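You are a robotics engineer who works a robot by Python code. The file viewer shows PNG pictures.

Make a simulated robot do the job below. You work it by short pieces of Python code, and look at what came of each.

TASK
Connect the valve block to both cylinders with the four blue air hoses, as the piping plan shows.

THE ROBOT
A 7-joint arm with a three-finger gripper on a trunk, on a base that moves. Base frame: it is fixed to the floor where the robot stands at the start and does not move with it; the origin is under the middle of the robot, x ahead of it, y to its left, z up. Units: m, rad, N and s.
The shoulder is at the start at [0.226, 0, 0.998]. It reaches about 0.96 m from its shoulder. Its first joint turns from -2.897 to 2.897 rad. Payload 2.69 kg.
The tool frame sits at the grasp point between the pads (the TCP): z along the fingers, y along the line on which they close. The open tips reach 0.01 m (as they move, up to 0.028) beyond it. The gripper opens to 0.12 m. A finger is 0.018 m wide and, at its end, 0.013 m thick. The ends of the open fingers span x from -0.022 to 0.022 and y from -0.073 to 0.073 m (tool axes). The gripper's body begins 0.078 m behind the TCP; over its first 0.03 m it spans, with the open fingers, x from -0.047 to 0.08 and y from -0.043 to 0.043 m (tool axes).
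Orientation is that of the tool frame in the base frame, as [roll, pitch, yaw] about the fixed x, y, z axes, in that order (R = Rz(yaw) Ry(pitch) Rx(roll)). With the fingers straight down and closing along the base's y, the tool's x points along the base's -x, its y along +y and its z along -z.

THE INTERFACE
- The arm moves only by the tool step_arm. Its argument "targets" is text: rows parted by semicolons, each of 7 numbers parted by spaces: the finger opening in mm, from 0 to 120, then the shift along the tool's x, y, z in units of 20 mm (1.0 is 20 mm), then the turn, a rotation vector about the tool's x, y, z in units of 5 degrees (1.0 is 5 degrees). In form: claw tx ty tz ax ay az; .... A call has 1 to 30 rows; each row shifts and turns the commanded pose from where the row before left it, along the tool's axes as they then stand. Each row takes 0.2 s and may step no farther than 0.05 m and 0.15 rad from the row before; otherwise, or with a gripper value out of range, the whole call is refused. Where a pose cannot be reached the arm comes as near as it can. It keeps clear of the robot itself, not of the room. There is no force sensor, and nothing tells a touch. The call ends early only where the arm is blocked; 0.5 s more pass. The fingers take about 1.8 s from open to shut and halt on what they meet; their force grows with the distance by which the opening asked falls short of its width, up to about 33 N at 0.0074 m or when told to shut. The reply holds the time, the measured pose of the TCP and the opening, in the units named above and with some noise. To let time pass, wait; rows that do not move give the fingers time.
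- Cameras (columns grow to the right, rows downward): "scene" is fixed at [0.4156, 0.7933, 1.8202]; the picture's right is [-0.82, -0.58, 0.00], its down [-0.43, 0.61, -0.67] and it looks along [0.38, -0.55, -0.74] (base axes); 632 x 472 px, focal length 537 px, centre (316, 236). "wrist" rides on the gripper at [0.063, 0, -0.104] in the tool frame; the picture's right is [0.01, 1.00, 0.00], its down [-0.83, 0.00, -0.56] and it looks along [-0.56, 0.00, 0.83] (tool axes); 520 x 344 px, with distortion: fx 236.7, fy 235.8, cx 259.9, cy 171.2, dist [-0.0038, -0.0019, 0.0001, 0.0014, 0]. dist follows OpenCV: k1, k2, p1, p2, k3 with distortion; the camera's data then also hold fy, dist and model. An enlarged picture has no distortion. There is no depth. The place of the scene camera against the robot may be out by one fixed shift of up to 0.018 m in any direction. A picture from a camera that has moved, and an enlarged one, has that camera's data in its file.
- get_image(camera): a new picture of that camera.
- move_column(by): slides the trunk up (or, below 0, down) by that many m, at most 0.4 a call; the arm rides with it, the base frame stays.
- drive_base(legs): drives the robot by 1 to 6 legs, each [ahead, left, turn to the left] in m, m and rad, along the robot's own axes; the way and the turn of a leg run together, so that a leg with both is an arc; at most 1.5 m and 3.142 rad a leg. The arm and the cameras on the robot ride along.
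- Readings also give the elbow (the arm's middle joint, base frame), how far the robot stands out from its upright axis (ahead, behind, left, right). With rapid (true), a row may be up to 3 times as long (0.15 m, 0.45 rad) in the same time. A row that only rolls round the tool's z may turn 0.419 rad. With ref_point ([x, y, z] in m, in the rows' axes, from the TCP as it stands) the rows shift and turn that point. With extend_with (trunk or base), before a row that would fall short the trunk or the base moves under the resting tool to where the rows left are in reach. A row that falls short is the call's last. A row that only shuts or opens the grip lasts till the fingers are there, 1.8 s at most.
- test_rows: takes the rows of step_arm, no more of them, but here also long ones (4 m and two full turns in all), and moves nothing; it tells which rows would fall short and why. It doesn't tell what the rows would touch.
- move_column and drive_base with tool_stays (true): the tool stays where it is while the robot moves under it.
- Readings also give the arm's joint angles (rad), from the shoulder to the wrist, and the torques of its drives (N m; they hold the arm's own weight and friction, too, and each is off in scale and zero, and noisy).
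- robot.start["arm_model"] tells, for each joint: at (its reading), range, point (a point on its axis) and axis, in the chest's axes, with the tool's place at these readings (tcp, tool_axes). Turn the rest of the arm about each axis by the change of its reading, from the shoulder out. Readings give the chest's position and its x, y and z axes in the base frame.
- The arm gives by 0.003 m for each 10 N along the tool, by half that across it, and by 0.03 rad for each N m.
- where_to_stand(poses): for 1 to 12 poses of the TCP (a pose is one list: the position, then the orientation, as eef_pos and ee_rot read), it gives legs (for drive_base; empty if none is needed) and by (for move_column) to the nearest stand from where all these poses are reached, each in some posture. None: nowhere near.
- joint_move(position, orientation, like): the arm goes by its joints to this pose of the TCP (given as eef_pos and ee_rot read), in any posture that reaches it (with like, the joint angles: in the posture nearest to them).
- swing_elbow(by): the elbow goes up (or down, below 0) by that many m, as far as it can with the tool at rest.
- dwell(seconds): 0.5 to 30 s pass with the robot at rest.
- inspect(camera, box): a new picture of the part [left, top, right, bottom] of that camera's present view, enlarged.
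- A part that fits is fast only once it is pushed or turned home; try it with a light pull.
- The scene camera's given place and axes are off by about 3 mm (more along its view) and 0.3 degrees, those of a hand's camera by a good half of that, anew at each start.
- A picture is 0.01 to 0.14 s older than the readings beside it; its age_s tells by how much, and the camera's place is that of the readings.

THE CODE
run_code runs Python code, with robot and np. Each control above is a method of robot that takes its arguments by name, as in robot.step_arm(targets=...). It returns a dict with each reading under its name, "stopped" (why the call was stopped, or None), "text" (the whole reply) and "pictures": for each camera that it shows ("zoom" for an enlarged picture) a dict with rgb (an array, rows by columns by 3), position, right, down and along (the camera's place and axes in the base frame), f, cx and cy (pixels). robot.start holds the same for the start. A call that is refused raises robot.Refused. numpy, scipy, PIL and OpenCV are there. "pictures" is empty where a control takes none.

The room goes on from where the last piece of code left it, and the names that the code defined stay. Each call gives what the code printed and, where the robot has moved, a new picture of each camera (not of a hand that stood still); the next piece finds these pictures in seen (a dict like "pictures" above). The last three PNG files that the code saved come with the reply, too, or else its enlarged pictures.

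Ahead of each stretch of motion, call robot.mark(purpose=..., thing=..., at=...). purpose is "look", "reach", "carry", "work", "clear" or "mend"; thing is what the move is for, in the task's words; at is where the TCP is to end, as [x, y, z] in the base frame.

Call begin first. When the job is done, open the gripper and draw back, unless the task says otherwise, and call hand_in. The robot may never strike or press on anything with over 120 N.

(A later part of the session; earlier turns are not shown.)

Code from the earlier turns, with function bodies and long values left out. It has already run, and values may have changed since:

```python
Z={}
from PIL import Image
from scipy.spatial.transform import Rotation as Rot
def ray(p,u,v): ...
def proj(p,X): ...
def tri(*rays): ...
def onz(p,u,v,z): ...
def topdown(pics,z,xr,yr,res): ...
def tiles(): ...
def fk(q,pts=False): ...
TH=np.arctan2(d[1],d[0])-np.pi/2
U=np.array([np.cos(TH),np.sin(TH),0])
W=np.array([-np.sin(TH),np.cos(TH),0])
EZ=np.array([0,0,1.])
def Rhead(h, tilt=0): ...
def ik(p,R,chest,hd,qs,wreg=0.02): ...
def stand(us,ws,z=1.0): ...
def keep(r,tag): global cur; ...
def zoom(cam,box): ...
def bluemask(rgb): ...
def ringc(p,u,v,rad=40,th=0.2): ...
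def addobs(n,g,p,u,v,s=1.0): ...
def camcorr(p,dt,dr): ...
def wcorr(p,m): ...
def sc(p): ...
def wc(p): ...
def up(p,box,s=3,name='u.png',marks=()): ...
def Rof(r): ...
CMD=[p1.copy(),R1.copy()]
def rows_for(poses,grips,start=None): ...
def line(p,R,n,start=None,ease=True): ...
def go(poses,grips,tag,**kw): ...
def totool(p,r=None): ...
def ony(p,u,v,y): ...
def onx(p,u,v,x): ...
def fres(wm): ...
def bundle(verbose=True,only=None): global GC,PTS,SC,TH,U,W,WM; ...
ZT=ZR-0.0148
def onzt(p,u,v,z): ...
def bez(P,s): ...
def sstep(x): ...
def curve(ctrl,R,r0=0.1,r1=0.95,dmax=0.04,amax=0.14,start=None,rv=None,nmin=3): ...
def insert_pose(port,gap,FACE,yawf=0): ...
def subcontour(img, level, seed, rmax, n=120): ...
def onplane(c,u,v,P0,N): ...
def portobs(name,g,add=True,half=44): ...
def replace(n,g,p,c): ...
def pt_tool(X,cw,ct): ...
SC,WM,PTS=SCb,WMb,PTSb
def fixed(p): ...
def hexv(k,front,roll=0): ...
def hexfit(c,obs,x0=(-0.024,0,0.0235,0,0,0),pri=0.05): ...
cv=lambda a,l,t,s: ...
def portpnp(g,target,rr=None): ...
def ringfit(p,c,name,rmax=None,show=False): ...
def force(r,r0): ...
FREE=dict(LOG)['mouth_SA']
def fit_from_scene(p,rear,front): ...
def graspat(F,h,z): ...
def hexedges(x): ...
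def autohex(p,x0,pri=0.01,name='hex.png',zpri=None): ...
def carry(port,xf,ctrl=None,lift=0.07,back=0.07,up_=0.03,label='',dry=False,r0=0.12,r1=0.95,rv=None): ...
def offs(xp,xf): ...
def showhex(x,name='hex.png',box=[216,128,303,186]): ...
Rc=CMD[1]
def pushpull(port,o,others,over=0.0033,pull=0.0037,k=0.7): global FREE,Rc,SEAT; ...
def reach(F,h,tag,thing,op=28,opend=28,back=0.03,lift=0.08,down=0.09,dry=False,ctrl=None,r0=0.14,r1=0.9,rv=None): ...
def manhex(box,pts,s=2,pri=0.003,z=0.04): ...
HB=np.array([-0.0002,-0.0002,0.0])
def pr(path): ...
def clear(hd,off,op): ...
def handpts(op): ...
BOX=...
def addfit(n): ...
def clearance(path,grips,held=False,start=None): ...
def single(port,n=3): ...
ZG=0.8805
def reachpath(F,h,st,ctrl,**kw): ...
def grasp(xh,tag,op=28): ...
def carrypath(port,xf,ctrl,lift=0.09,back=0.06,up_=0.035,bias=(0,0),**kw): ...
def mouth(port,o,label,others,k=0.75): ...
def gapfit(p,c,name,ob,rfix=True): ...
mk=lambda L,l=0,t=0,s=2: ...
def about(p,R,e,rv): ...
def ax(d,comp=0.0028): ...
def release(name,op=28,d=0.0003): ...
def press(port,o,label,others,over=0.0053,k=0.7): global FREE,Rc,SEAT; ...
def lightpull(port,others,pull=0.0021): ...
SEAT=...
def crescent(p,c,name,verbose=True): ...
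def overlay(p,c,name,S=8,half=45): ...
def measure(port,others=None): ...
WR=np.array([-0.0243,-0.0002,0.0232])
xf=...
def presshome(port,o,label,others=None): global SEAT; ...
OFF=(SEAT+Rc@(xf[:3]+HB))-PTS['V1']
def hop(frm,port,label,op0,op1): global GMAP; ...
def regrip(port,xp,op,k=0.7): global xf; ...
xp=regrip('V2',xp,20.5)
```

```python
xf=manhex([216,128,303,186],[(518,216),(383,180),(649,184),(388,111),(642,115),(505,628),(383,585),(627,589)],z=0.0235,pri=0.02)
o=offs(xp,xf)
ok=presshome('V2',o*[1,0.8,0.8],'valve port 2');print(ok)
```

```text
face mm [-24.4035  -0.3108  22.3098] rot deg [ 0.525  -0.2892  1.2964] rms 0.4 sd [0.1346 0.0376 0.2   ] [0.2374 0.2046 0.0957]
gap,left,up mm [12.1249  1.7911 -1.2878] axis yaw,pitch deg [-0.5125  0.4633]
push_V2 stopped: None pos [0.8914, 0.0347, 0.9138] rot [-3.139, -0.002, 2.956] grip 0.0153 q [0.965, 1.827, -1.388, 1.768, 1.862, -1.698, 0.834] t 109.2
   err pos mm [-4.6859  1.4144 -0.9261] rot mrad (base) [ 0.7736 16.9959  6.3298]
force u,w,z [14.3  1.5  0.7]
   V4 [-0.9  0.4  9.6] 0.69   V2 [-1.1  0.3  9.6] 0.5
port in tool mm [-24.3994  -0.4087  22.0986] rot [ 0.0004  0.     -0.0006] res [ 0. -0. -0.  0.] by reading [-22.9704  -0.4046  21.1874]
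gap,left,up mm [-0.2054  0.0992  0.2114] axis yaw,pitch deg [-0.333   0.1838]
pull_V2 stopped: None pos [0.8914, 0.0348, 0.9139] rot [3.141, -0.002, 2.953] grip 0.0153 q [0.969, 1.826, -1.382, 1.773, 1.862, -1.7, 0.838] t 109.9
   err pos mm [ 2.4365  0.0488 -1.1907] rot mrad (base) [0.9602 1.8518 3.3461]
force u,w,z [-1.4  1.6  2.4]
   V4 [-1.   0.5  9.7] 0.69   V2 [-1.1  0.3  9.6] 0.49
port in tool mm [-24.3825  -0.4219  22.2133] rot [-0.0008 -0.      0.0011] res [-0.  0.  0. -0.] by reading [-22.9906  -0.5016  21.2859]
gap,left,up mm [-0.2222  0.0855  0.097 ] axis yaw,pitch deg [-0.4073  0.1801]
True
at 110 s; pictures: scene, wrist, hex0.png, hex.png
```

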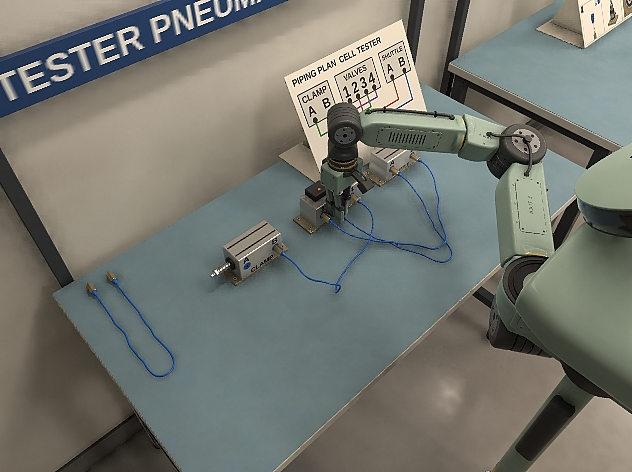

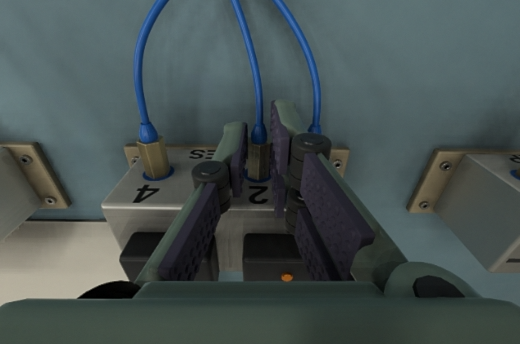

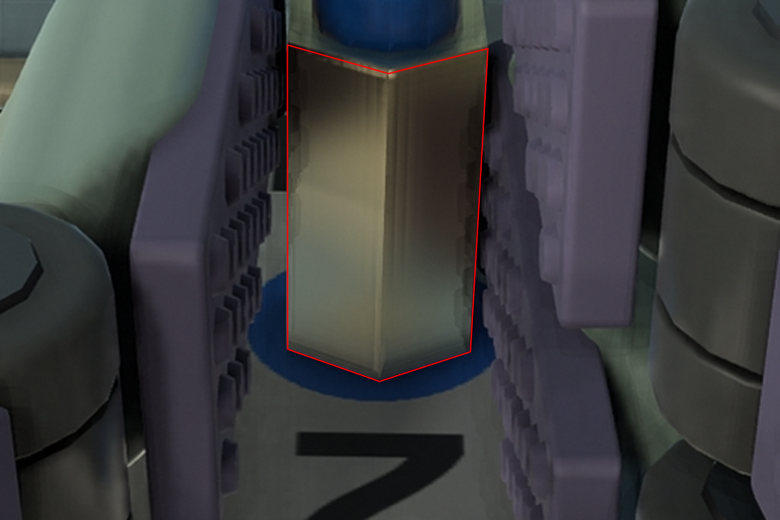

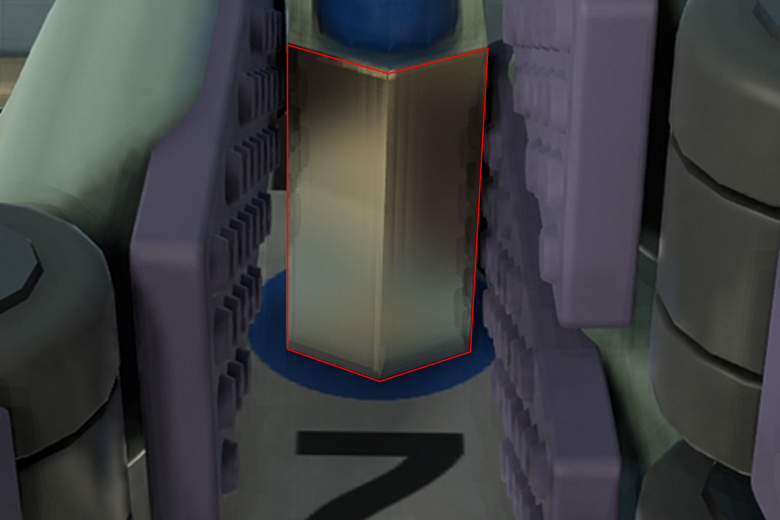

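```python
def lightpull(port,others,pull=0.0026):
    r=go([ax(d) for d in(0.001,-pull,-pull)],0,'pull_'+port);print('force u,w,z',force(r,FREE))
    xp=measure(port,others);offs(xp,xf);showhex(xf,box=[216,138,303,196])
OFF=np.array([0.8484,-0.1721,0.9143])+0.001*U+Rhead(TH+0.0094)@[-0.0232,-0.0005,0.0234]-PTS['SA'];print(OFF@U,OFF@W,OFF[2])
xp=hop('valve port 2','SA','Shuttle A',20.5,26)
xp=regrip('SA',xp,26,k=0.6)
```

```text
0.0008566841201886262 2.2320019610296615e-05 -0.0016429824860531017
{'shuttle': (np.float64(7.1), 8), 'valve': (np.float64(2.5), 0), 'sol': (np.float64(11.1), 0), 'SA': (np.float64(7.3), 8), 'SAcone': (np.float64(11.1), 8), 'V2': (np.float64(-1.4), 0), 'V2cone': (np.float64(0.7), 0), 'V1': (np.float64(3.1), 0), 'V1cone': (np.float64(5.9), 0), 'V4': (np.float64(15.5), 2), 'V4cone': (np.float64(18.5), 2)}
rel_valve port 2 stopped: None pos [0.8915, 0.0351, 0.9141] rot [-3.14, -0.003, 2.953] grip 0.0206 q [0.965, 1.827, -1.384, 1.77, 1.862, -1.702, 0.838] t 110.6
   err pos mm [ 0.9693  0.6713 -0.9907] rot mrad (base) [-0.9966  3.2471  3.3491]
above_SA stopped: None pos [0.8423, -0.1703, 0.9333] rot [3.141, -0.003, 2.951] grip 0.0266 q [1.258, 1.78, -1.342, 1.569, 1.785, -1.798, 0.351] t 112.9
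   err pos mm [-1.0372  1.1147  0.2   ] rot mrad (base) [1.1522 2.8326 1.3458]
   V3 [ 0.7 -1.1  9.6] 1.0   V4 [ 0.6 -1.2  9.7] 0.71   SB [-0.8 -1.8  9.7] 0.7   SA [-0.2 -1.5  9.7] 0.73
port in tool mm [-30.2064  -0.3002  41.922 ] rot [-0.001  -0.      0.0013] res [-0.3 -0.   0.4  0.1  0.1  0.  -0.2 -0.1] by reading [-29.7941  -1.2284  40.6671]
seen minus map (u,w,z) 0.8508630621518065 -0.016833730709645934 0.260269574296923
regrip_SA stopped: None pos [0.8496, -0.173, 0.9143] rot [-3.14, -0.003, 2.951] grip 0.0155 q [1.246, 1.752, -1.365, 1.566, 1.754, -1.778, 0.347] t 114.8
   err pos mm [ 0.8674 -0.4647  0.0438] rot mrad (base) [-0.9933  3.2481  1.3491]
force [-0.2 -0.1  0.2]
   V4 [ 1.1 -1.7  9.7] 0.72   SB [ 0.3 -1.5  9.7] 0.7   SA [ 0.5 -1.6  9.7] 0.46
port in tool mm [-23.0237  -0.0431  22.9087] rot [0.0015 0.     0.0031] res [ 0. -0.  0. -0. -0.  0.] by reading [-22.0579   0.0985  21.6908]
out_SA stopped: None pos [0.8381, -0.17, 0.9151] rot [-3.14, -0.003, 2.951] grip 0.0155 q [1.279, 1.759, -1.365, 1.611, 1.772, -1.768, 0.361] t 115.9
   err pos mm [ 1.5436 -0.3113  0.8438] rot mrad (base) [-0.9933  3.2481  1.3491]
   V4 [-0.2 -0.8  9.6] 0.72   SB [-0.5 -1.7  9.7] 0.7   SA [-0.1 -1.4  9.7] 0.9
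port in tool mm [-34.8805  -0.7355  22.4423] rot [0.0013 0.     0.0022] res [ 0.  -0.   0.  -0.1 -0.   0.1] by reading [-33.9203  -0.6674  22.4564]
gap,left,up mm [11.8632 -0.2624  0.4311] axis yaw,pitch deg [0.148  0.4023]
at 116 s; pictures: scene, wrist, u.png
```

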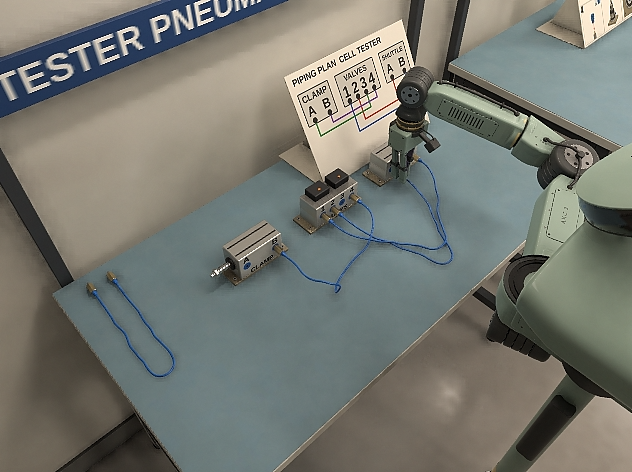

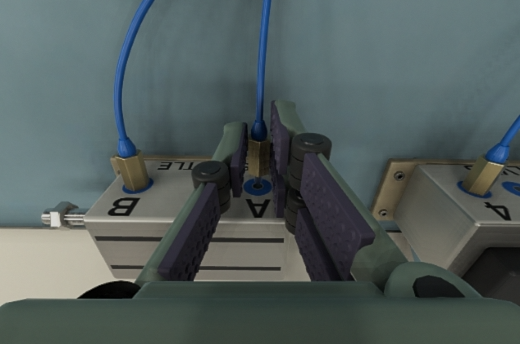

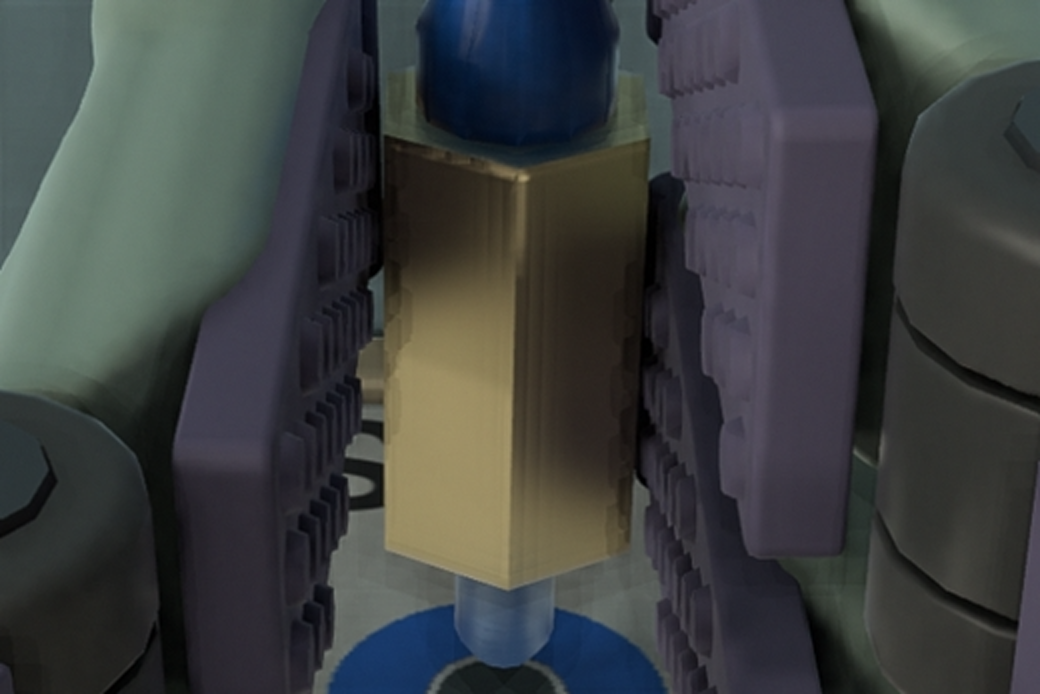

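```python
xf=manhex([216,128,303,186],[(521,171),(384,136),(649,140),(389,70),(643,74),(509,590),(385,550),(630,553)],z=0.0235,pri=0.02)
o=offs(xp,xf)
ok=presshome('SA',o,'Shuttle A');print(ok)
p=zoom('scene',[306,186,376,238])
for n in('V1','V2','V4'):crescent(p,sc(p),n)
Image.fromarray(np.hstack([overlay(p,sc(p),n,5) for n in('V1','V2','V4')])).save('hex0.png')
Z['x_sb']=zoom('wrist',[88,132,175,190]);up(Z['x_sb'],[0,0,520,347],2,'u.png')
```

```text
face mm [-22.4932  -0.1855  22.8754] rot deg [ 0.7597 -0.8667  1.1296] rms 0.63 sd [0.1279 0.0375 0.1969] [0.2392 0.207  0.0957]
gap,left,up mm [12.1923 -0.1722  0.3968] axis yaw,pitch deg [-0.2881  0.7036]
push_SA stopped: None pos [0.8492, -0.1732, 0.9137] rot [3.141, -0.003, 2.948] grip 0.0155 q [1.244, 1.756, -1.37, 1.562, 1.759, -1.773, 0.351] t 117.2
   err pos mm [-4.1354  0.0644 -0.4976] rot mrad (base) [ 4.1594 17.3639 -1.65  ]
force u,w,z [13.2  0.9  0.4]
   V4 [-1.2 -0.9  9.6] 0.72   SB [-1.1 -1.9  9.6] 0.7   SA [-1.  -1.5  9.6] 0.44
port in tool mm [-22.7279  -0.3606  22.7673] rot [-0.0014 -0.      0.0019] res [-0. -0. -0. -0.  0.  0.] by reading [-22.4098   0.3906  21.0901]
gap,left,up mm [0.0347 0.0253 0.108 ] axis yaw,pitch deg [-0.4765  0.7024]
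pull_SA stopped: None pos [0.8488, -0.1732, 0.9134] rot [-3.136, 0.007, 2.952] grip 0.0155 q [1.255, 1.754, -1.363, 1.58, 1.752, -1.766, 0.351] t 117.9
   err pos mm [ 2.654  -1.4149 -1.1339] rot mrad (base) [-6.8185 -5.8126  2.3271]
force u,w,z [-6.7  0.9  0.3]
   V4 [-1.6 -1.4  9.6] 0.72   SB [-1.6 -1.8  9.7] 0.7   SA [-1.3 -1.7  9.6] 0.44
port in tool mm [-22.8486  -0.348   22.7441] rot [0.0033 0.0001 0.0042] res [ 0.  -0.   0.  -0.  -0.1  0. ] by reading [-22.5942   0.5066  21.0132]
gap,left,up mm [0.1537 0.0405 0.1323] axis yaw,pitch deg [-0.1171  1.2805]
True
V1 gap mm 0.07 roll -2.5 outer 9.63 res 1.52 shift [-0.97 -1.43] ring [-0.2  -0.22  9.61]
V2 gap mm 0.01 roll -1.3 outer 9.63 res 1.41 shift [-1.02 -1.43] ring [-0.28 -0.25  9.62]
V4 gap mm -0.01 roll -0.2 outer 9.62 res 1.11 shift [-1.12 -1.43] ring [-0.08 -0.26  9.63]
at 118 s; pictures: scene, wrist, hex.png, hex0.png, u.png
```

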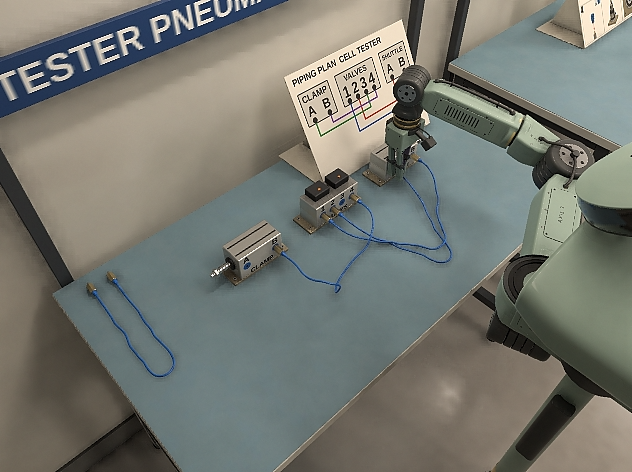

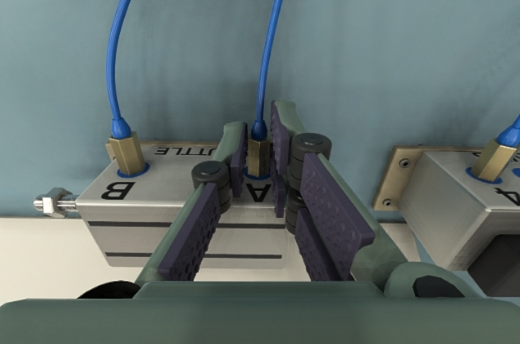

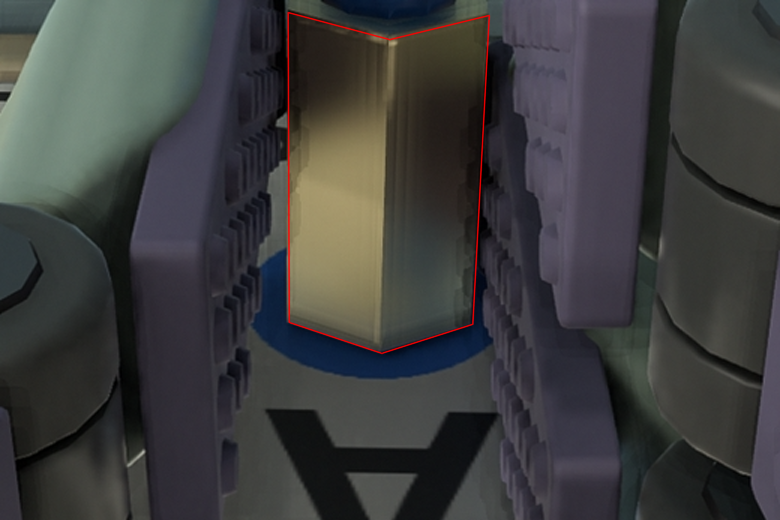

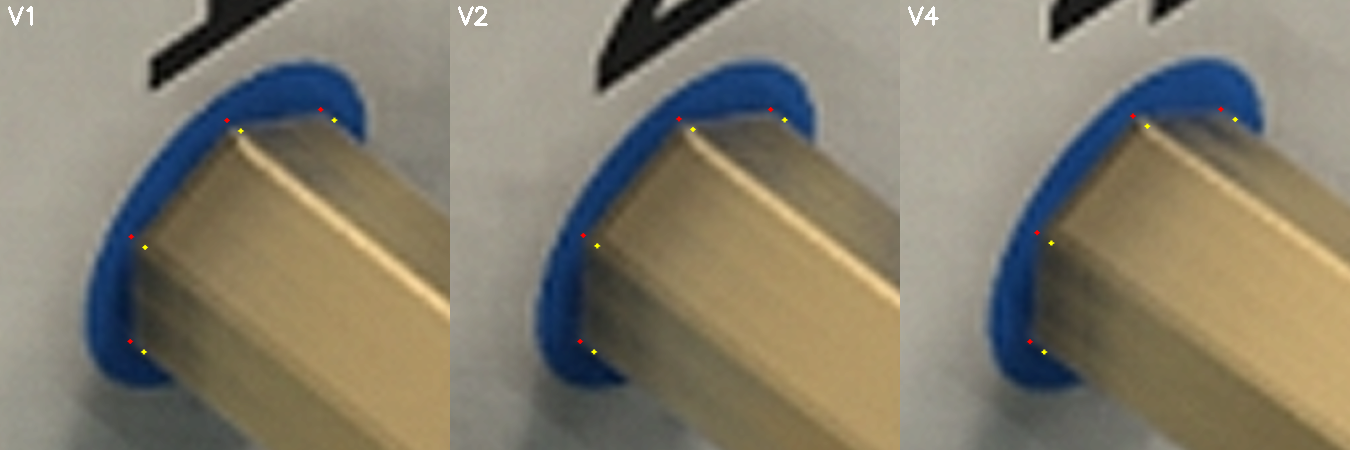

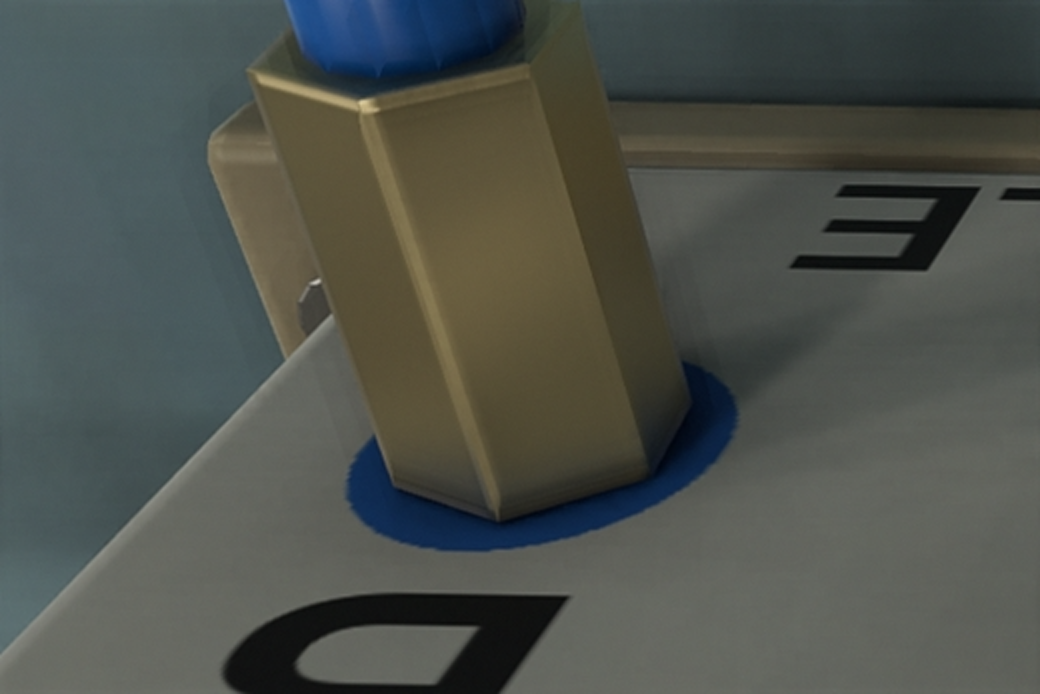

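```python
gapfit(Z['x_sb'],wc(Z['x_sb']),'SB',mk([(0,0,(362,101)),(-1,0,(247,69)),(1,0,(529,63)),(0,1,(498,522)),(-1,1,(393,487)),(1,1,(650,478)),(2,1,(692,404))]))
```

```text
SB gap mm 0.07 +- 0.07 roll,pitch,yaw [ 6.5 -1.4  0.7] off [ 0.0134 -0.0354] rms 0.74 ring [-1.58 -1.76  9.65] 0.7
at 118 s; pictures: none, as the robot has not moved
```

```python
Z['y_h1']=zoom('scene',[72,258,142,310]);up(Z['y_h1'],[80,70,480,370],2,'u.png')
s0=sc(robot.start['pictures']['scene'])
for a in[(275,470),(400,352),(500,263),(53,292),(125,470-90)]:
    P=onz(s0,*a,ZT);print(a,round(P@U,3),round(P@W,3))
c=sc(Z['clamp'])
for nm,a in[('rod tip',(88,385)),('nut',(113,372))]:
    o_,d_=ray(c,*a);P=o_+d_*((0.9175-o_@U)/(d_@U));print(nm,P@U,P@W,P[2])
print(cur['chest position'],np.array(cur['chest position'])@U,np.array(cur['chest position'])@W,cur['robot x, y, heading'],cur['trunk travel left (down, up)'])
Image.fromarray(topdown([sc(zoom('scene',[190,120,500,351])),sc(zoom('scene',[40,230,300,424]))],0.8515,(0.5,1.3),(-0.4,0.65),0.001)).save('map.png')
```

```text
(275, 470) 0.531 0.697
(400, 352) 0.536 0.366
(500, 263) 0.531 0.024
(53, 292) 1.15 0.811
(125, 380) 0.857 0.801
rod tip 0.9175000000000001 0.5449321759556337 0.8963181332945122
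nut 0.9174999999999998 0.5341467666387616 0.8945448780296786
[0.3222, 0.1718, 0.9986] 0.2809617734114845 0.23321355424047216 [0.2002, 0.197, -0.197] [-0.575, 0.038]
at 118 s; pictures: u.png, map.png
```

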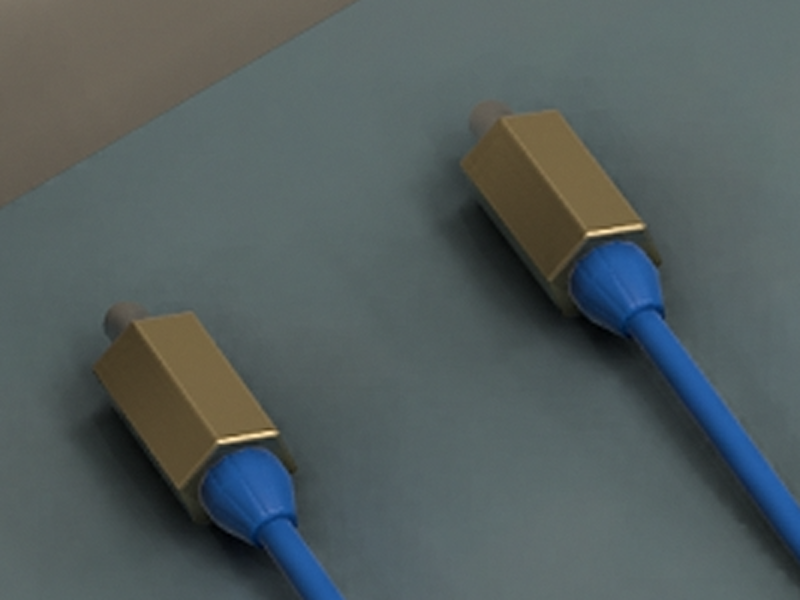

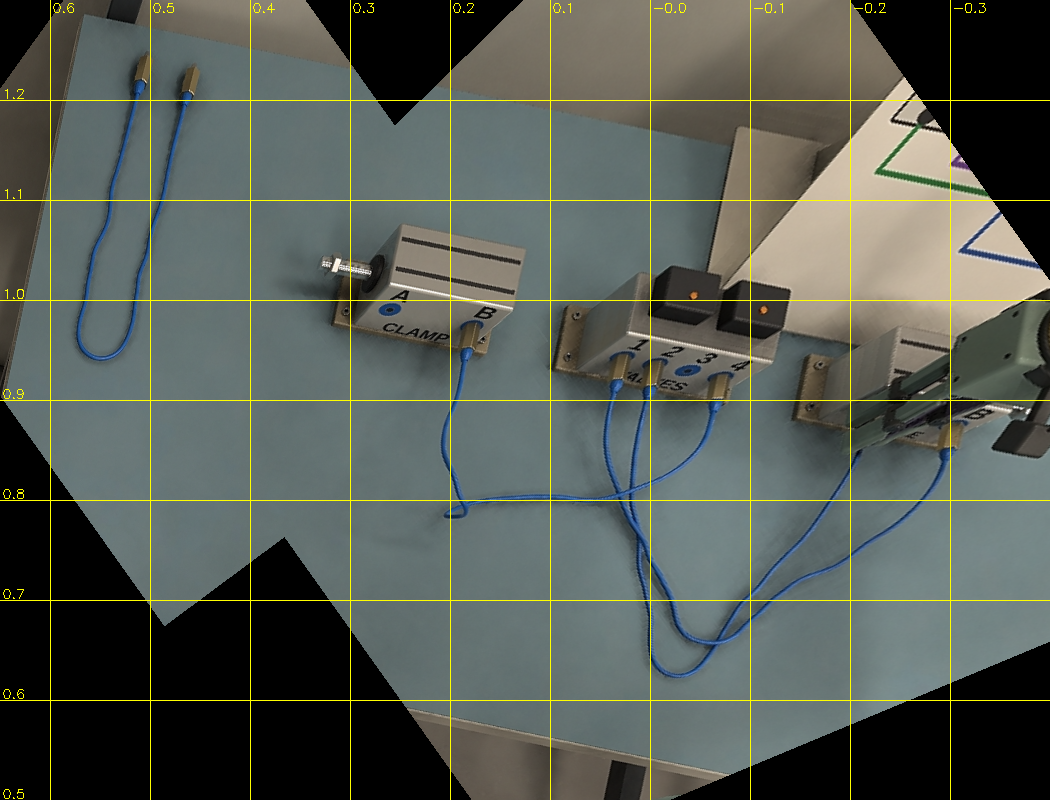

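```python
Z['z1']=zoom('scene',[0,60,260,330]);Z['z2']=zoom('scene',[0,330,190,472]);Z['z3']=zoom('scene',[300,255,380,315])
F,h=fit_from_scene(Z['y_h1'],cv((586,232),80,70,2),cv((503,116),80,70,2));print(F@U,F@W)
Fl,hl=fit_from_scene(Z['y_h1'],cv((218,440),80,70,2),cv((135,320),80,70,2));print(Fl@U,Fl@W)
```

```text
front [1.2227 0.4594 0.8642] heading -15.110847883767962 len 0.02319361991595626
1.1050068900126315 0.6964454434525481
front [1.2342 0.5061 0.8642] heading -14.561951049286657 len 0.023343033340337566
1.1068394478104162 0.7444620148266651
at 118 s; pictures: 489_zoom.png, 490_zoom.png, 491_zoom.png
```

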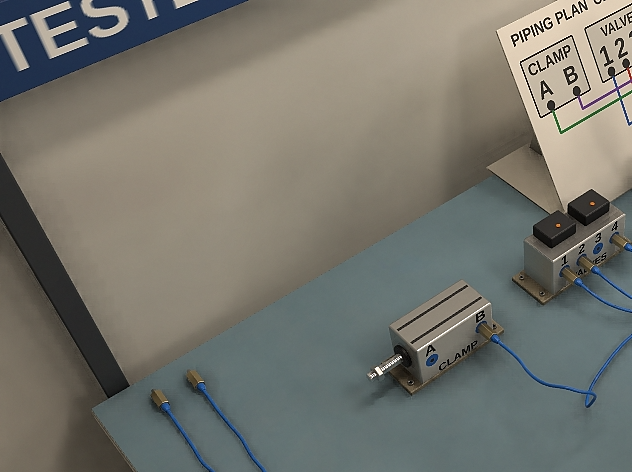

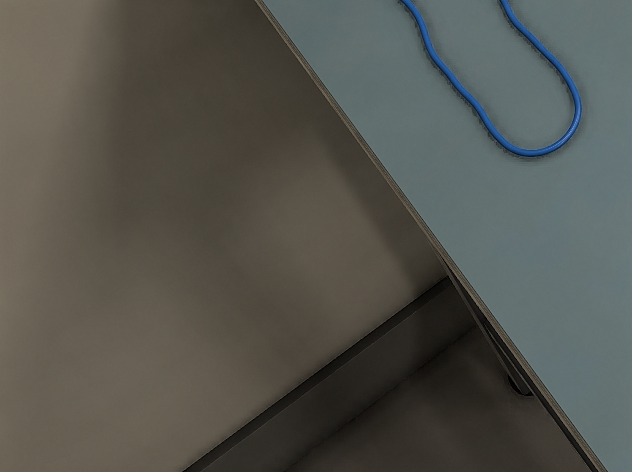

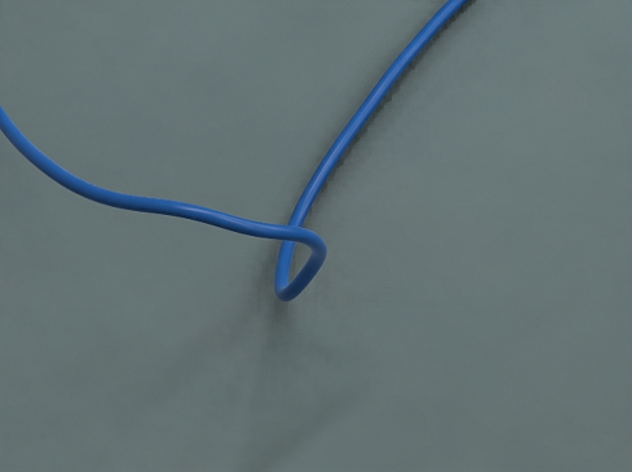

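```python
def onu(c,u,v,u0):
    o_,d_=ray(c,u,v);return o_+d_*((u0-o_@U)/(d_@U))
uw=lambda P:np.array([P@U,P@W,P[2]]).round(3)
c=sc(Z['z2'])
print('skirting foot',uw(onz(c,290,465,0)),uw(onz(c,470,328,0)),'leg foot',uw(onz(c,521,390,0)))
c=sc(Z['z1'])
print('post foot',uw(onz(c,129,385,ZT)),uw(onz(c,107,398,ZT)))
for a in[(0,101),(247,0)]:print('sign bottom',uw(onu(c,*a,1.15)),uw(onu(c,*a,1.18)))
c=sc(Z['z3']);print('hose lowest',uw(onz(c,285,297,0.852)),uw(onz(c,300,215,0.852)))
for z in(0.88,0.91,0.94):print('hairpin top if z',uw(onz(c,310,235,z)))
```

```text
skirting foot [1.195 0.997 0.   ] [1.195 0.797 0.   ] leg foot [1.105 0.793 0.   ]
post foot [1.15  0.762 0.85 ] [1.149 0.792 0.85 ]
sign bottom [1.15  0.741 1.274] [1.18  0.737 1.257]
sign bottom [1.15  0.474 1.275] [1.18  0.462 1.257]
hose lowest [0.726 0.359 0.852] [0.743 0.336 0.852]
hairpin top if z [0.722 0.354 0.88 ]
hairpin top if z [0.707 0.371 0.91 ]
hairpin top if z [0.692 0.387 0.94 ]
at 118 s; pictures: none, as the robot has not moved
```

```python
st=(SEAT-0.0005*U,Rc);trav=0.81*U+0.03*W+1.0*EZ
path=curve([st[0]+0.06*EZ-0.002*U,trav],Rhead(h),start=st,r0=0.3,r1=1.0);grips=[26]*len(path)
clearance(path,grips,start=st);t=robot.test_rows(targets=rows_for([st]+path,[26]+grips))['text'];print(t)
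release('Shuttle A',op=26)
robot.mark(purpose='clear',thing='blue air hose, fitting in Shuttle A',at=trav.tolist())
r=go(path,grips,'up_SA');b0_=cur
robot.mark(purpose='reach',thing='blue air hose (back left one), right fitting',at=graspat(F,h,ZG).tolist())
r=keep(robot.drive_base(legs=[[0.04,0.327,0.0]]),'drive2');print(r['text'])
```

```text
{'shuttle': (np.float64(2.5), 0), 'SA': (np.float64(4.9), 0), 'SAcone': (np.float64(7.5), 0)}
every row is in reach
rel_Shuttle A stopped: None pos [0.8487, -0.1716, 0.9148] rot [3.139, 0.002, 2.952] grip 0.0264 q [1.253, 1.751, -1.363, 1.576, 1.758, -1.77, 0.351] t 118.6
   err pos mm [0.4971 0.6083 0.2661] rot mrad (base) [ 2.1664 -2.4553  2.3493]
up_SA stopped: None pos [0.8, -0.1296, 0.9985] rot [3.14, 0.001, 2.882] grip 0.0264 q [1.342, 1.871, -1.213, 1.696, 1.929, -1.868, 0.524] t 120.1
   err pos mm [ 0.576   4.2705 -1.5   ] rot mrad (base) [ 1.2798 -1.378   4.1422]
drive2 stopped: None pos [0.9055, 0.1778, 0.9982] rot [3.14, -0.001, 2.894] grip 0.0264 q [1.34, 1.869, -1.215, 1.695, 1.929, -1.868, 0.522] t 123.2
time_s: 123.2
eef_pos: [0.9055, 0.1778, 0.9982]
ee_rot: [3.14, -0.001, 2.894]
gripper_width: 0.0264
joint angles: [1.34, 1.869, -1.215, 1.695, 1.929, -1.868, 0.522]
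joint torques: [0.05, 15.97, 9.85, -2.7, -0.03, 0.11, 0.01]
elbow: [0.5677, 0.1172, 1.1182]
trunk travel left (down, up): [-0.576, 0.037]
robot x, y, heading: [0.2965, 0.4984, -0.192]
stands out: [0.704, 0.306, 0.306, 0.394]
chest position: [0.4222, 0.4745, 0.9991]
chest axes: [[0.9824, -0.187, 0.0001], [0.187, 0.9824, 0.0004], [-0.0002, -0.0004, 1.0]]
at 123 s; pictures: scene, wrist
```

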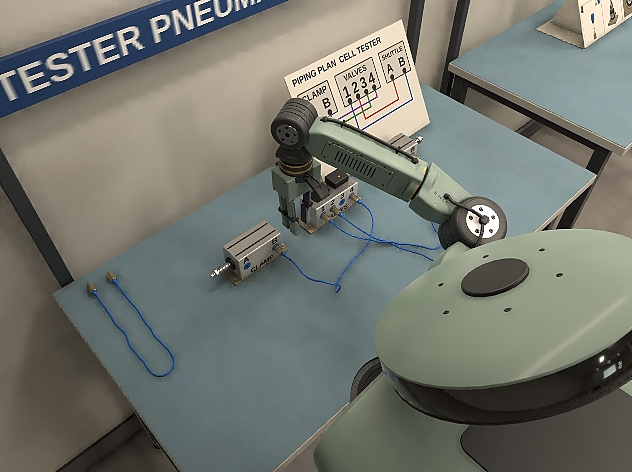

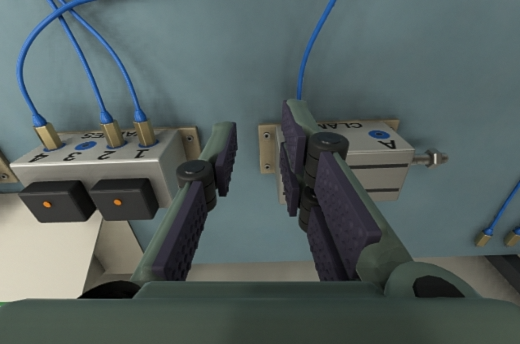

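```python
A0=np.array(b0_['chest axes']).T;A1=np.array(cur['chest axes']).T
y0=np.arctan2(A0[1,0],A0[0,0]);y1=np.arctan2(A1[1,0],A1[0,0]);print(y0,y1)
Q=Rot.from_euler('z',-(y1-y0)).as_matrix()
pc=np.array(cur['chest position'])+Q@(CMD[0]-np.array(b0_['chest position']));print('by chest',pc,'measured',cur['eef_pos'])
pc[2]=CMD[0][2]
CMD[0]=pc;CMD[1]=Q@CMD[1];print(Rot.from_matrix(Rof(cur)@CMD[1].T).as_rotvec()*1000)
xp=measure('CA')
g=graspat(F,h,ZG+0.018)
path=curve([0.86*U+0.52*W+1.0*EZ,g-0.07*U+0.08*EZ,g+0.05*EZ,g],Rhead(h),dmax=0.045);grips=[28]*len(path)
BOX['crod']=([0.905,0.49,0.882],[0.93,0.548,0.905])
pr(path);clearance(path,grips);print(robot.test_rows(targets=rows_for(path+[(graspat(F,h,ZG),Rhead(h))],grips+[28]))['text'])
```

```text
-0.19900365385123212 -0.18809988722356819
by chest [0.8966 0.1638 1.    ] measured [0.9055, 0.1778, 0.9982]
[ 1.7969  0.555  27.0444]
   V1 [1.  3.3 9.5] 0.69   V2 [1.4 3.1 9.5] 0.69   V3 [2.  3.1 9.4] 1.0   V4 [2.4 2.9 9.5] 0.72   CA [-2.6  4.   9.4] 1.0
port in tool mm [-35.8358 117.2945 107.2722] rot [-0.0009  0.      0.0008] res [ 0.  -0.  -0.1  0.   0.1 -0.  -0.1  0.  -0.  -0. ] by reading [-32.8774 117.0507 105.8142]
0.847 0.36 1.0 -16
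0.854 0.396 0.999 -16
0.866 0.437 0.998 -16
0.882 0.476 0.995 -16
0.9 0.514 0.992 -16
0.922 0.551 0.988 -16
0.946 0.585 0.983 -16
0.973 0.618 0.976 -15
1.001 0.648 0.967 -15
1.033 0.674 0.955 -15
1.064 0.693 0.934 -15
1.079 0.698 0.911 -15
1.081 0.698 0.898 -15
{}
every row is in reach
at 123 s; pictures: scene, wrist, 501_zoom.png, 502_zoom.png, 503_zoom.png
```

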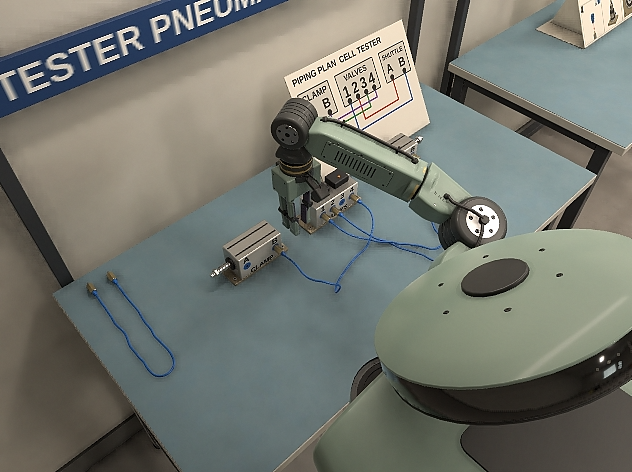

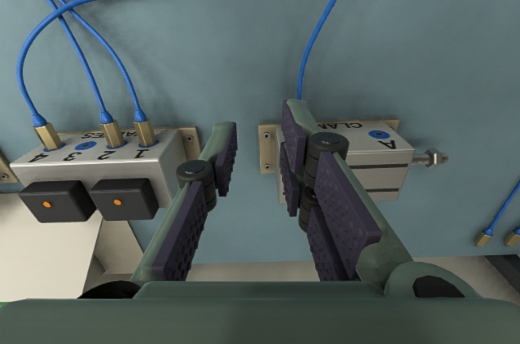

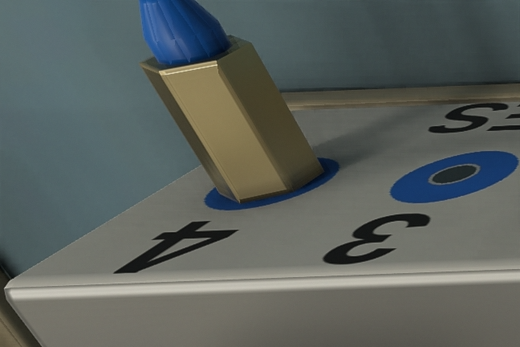

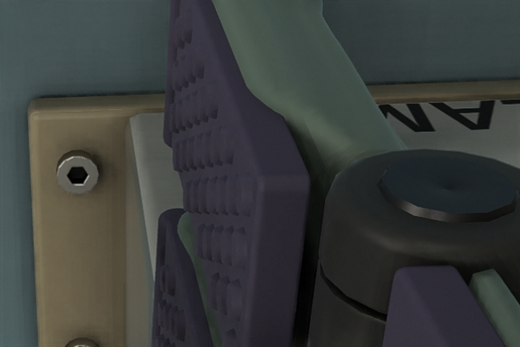

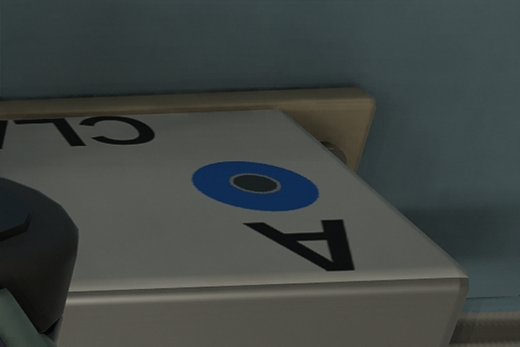

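```python
Q=Rot.from_euler('z',(y1-y0)).as_matrix()
pc=np.array(cur['chest position'])+Q@(trav-np.array(b0_['chest position']));pc[2]=trav[2];print(pc,cur['eef_pos'])
CMD[0]=0.5*(pc+np.array(cur['eef_pos']));CMD[1]=Q@Rhead(h);print(Rot.from_matrix(Rof(cur)@CMD[1].T).as_rotvec()*1000)
g=graspat(F,h,ZG+0.02)
path=curve([0.86*U+0.52*W+1.0*EZ,g-0.07*U+0.08*EZ,g+0.05*EZ,g],Rhead(h),dmax=0.045);grips=[29.5]*len(path)
t=robot.test_rows(targets=rows_for(path,grips))['text'];assert 'every row' in t,t
robot.mark(purpose='reach',thing='blue air hose (back left one), right fitting',at=graspat(F,h,ZG).tolist())
r=go(path,grips,'pre_h1r');print(r['elbow'],r['chest position'])
p=zoom('wrist',[216,112,303,170]);up(p,[0,0,520,347],2,'u.png')
```

```text
[0.9032 0.1743 1.    ] [0.9055, 0.1778, 0.9982]
[1.7907 0.5745 5.2368]
pre_h1r stopped: None pos [1.1941, 0.4693, 0.9007] rot [-3.141, 0.001, 2.885] grip 0.0289 q [0.213, 1.808, -1.613, 0.827, 1.775, -1.7, 0.691] t 126.2
   err pos mm [-4.9455  3.4732  0.2   ] rot mrad (base) [-0.8299 -0.8139  7.1411]
[0.8526, 0.3494, 1.0813] [0.4224, 0.475, 0.9987]
at 126 s; pictures: scene, wrist, u.png
```

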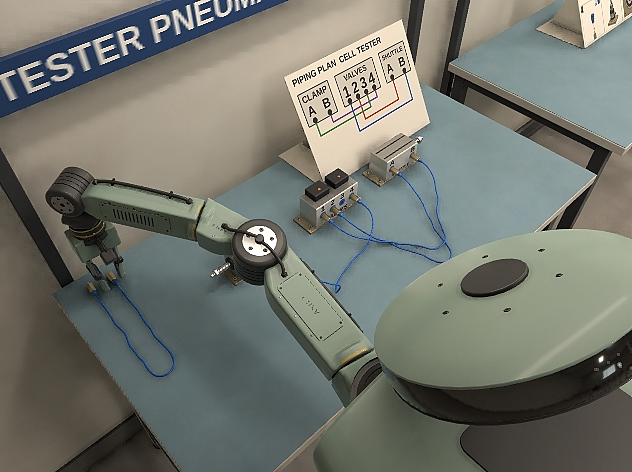

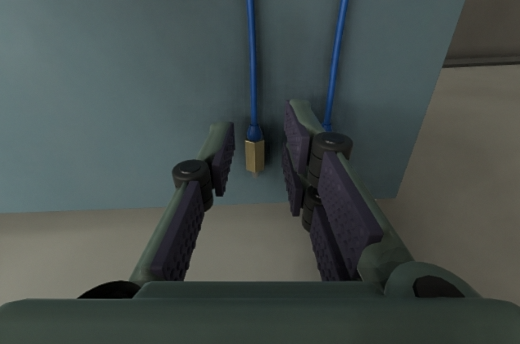

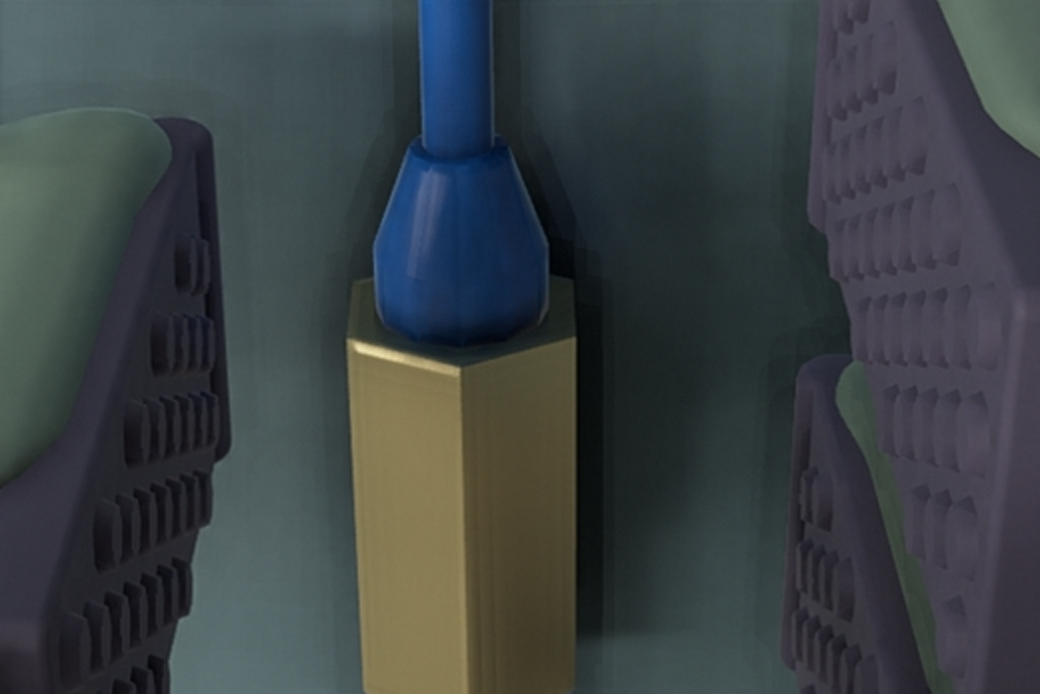

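```python
p=zoom('wrist',[212,124,299,182]);up(p,[0,0,520,347],2,'u.png')
```

```text
at 126 s; pictures: u.png
```

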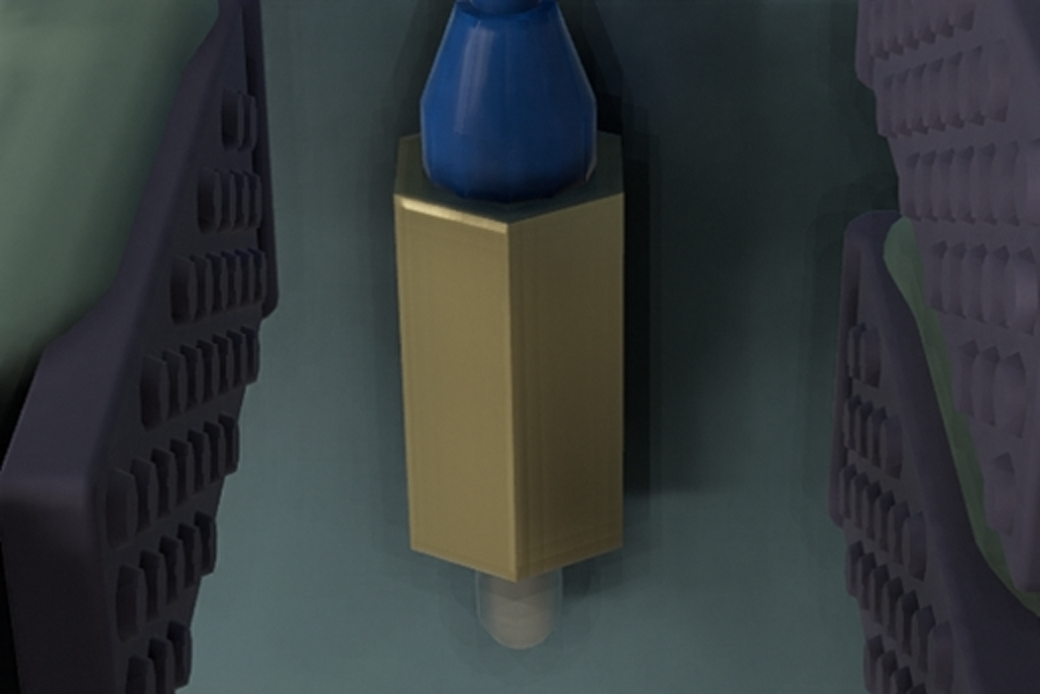

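```python
xh=manhex([212,124,299,182],[(508,223),(395,195),(624,194),(399,139),(621,136),(517,582),(411,548),(622,547)])
CMD[0]=np.array(cur['eef_pos'])*[1,1,0]+[0,0,CMD[0][2]];CMD[1]=Rot.from_euler('z',0.005).as_matrix()@CMD[1]
WANT=np.array([-0.0242,-0.0002,0.0236])
grasp(xh,'h1r',op=29.5)
```

```text
face mm [-33.2871  -2.5219  44.1362] rot deg [ 0.2608 -0.0195 -0.6559] rms 0.32 sd [0.1418 0.0439 0.252 ] [0.2789 0.0816 0.1108]
grasp_h1r stopped: None pos [1.2046, 0.4638, 0.8804] rot [3.141, 0.0, 2.902] grip 0.0151 q [0.19, 1.775, -1.62, 0.77, 1.747, -1.681, 0.635] t 128.2
   err pos mm [ 2.4017 -0.4756  0.4254] rot mrad (base) [ 0.5757 -0.1406 -0.3061]
at 128 s; pictures: scene, wrist, u.png
```

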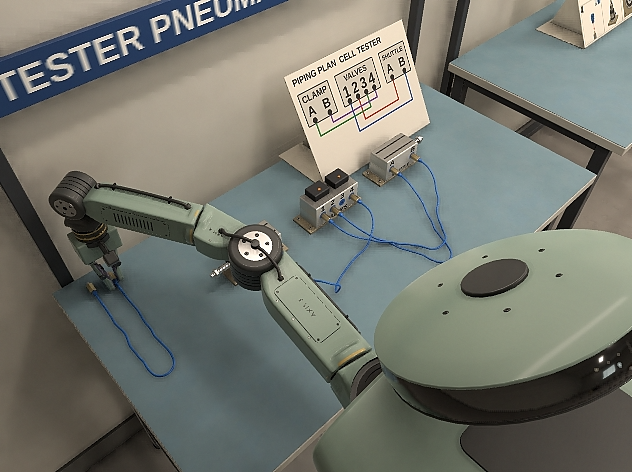

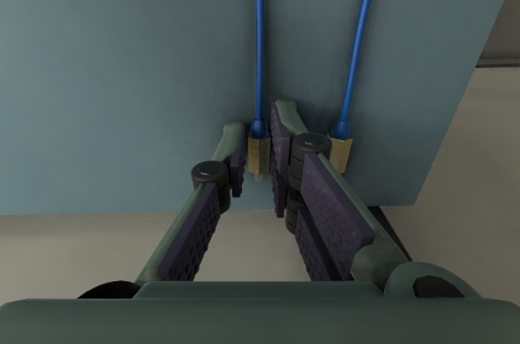

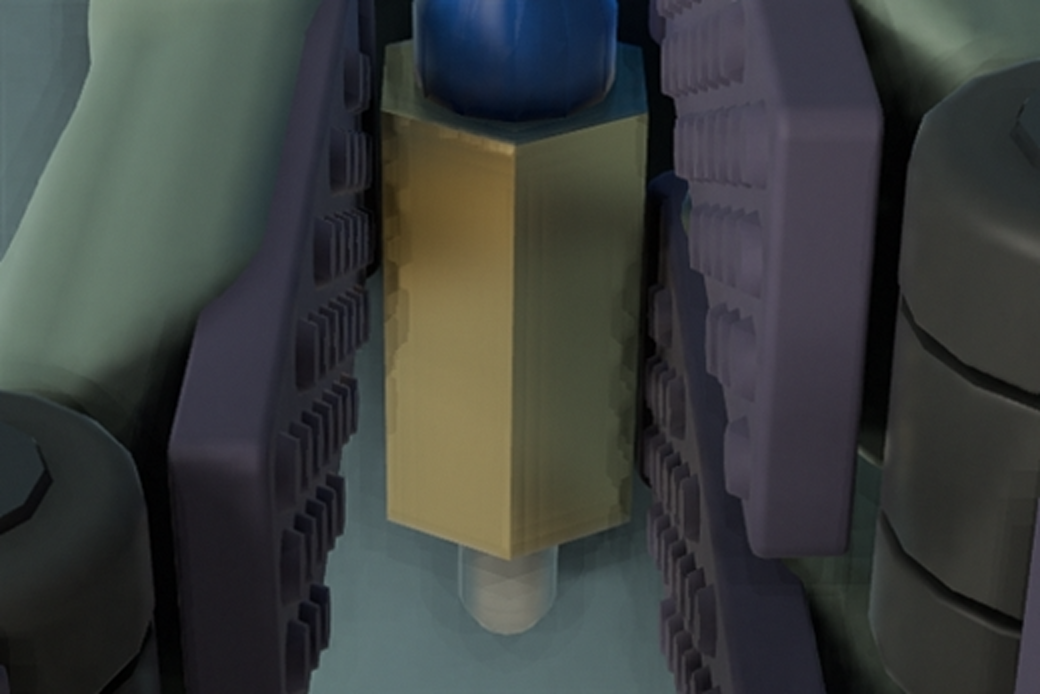

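```python
xf=manhex([216,128,303,186],[(514,143),(381,111),(647,113),(385,46),(641,48),(510,559),(388,519),(630,521)],z=0.0235,pri=0.005)
if xf[0]>-0.0224:
    d=-0.0242-xf[0];fdir=-CMD[1][:,0];tgt=CMD[0]+(d-0.0005)*fdir
    robot.mark(purpose='mend',thing='blue air hose (back left one), grip shifted back on the fitting',at=tgt.tolist())
    r=go([(CMD[0],CMD[1]),(tgt,CMD[1]),(tgt,CMD[1]),(tgt,CMD[1])],[21,21,21,0],'shift_h1r')
    p=zoom('wrist',[216,128,303,186]);up(p,[0,0,520,347],2,'u.png')
```

```text
face mm [-21.9276  -0.0682  25.0274] rot deg [ 0.2162 -0.0828  0.4506] rms 0.38 sd [0.1119 0.0379 0.1932] [0.2413 0.1206 0.0958]
shift_h1r stopped: None pos [1.2019, 0.4651, 0.8799] rot [3.139, 0.0, 2.902] grip 0.0151 q [0.201, 1.775, -1.616, 0.791, 1.749, -1.681, 0.646] t 130.1
   err pos mm [ 2.3951  0.1673 -0.0746] rot mrad (base) [ 2.5187 -0.6149 -0.3061]
at 130 s; pictures: scene, wrist, u.png
```

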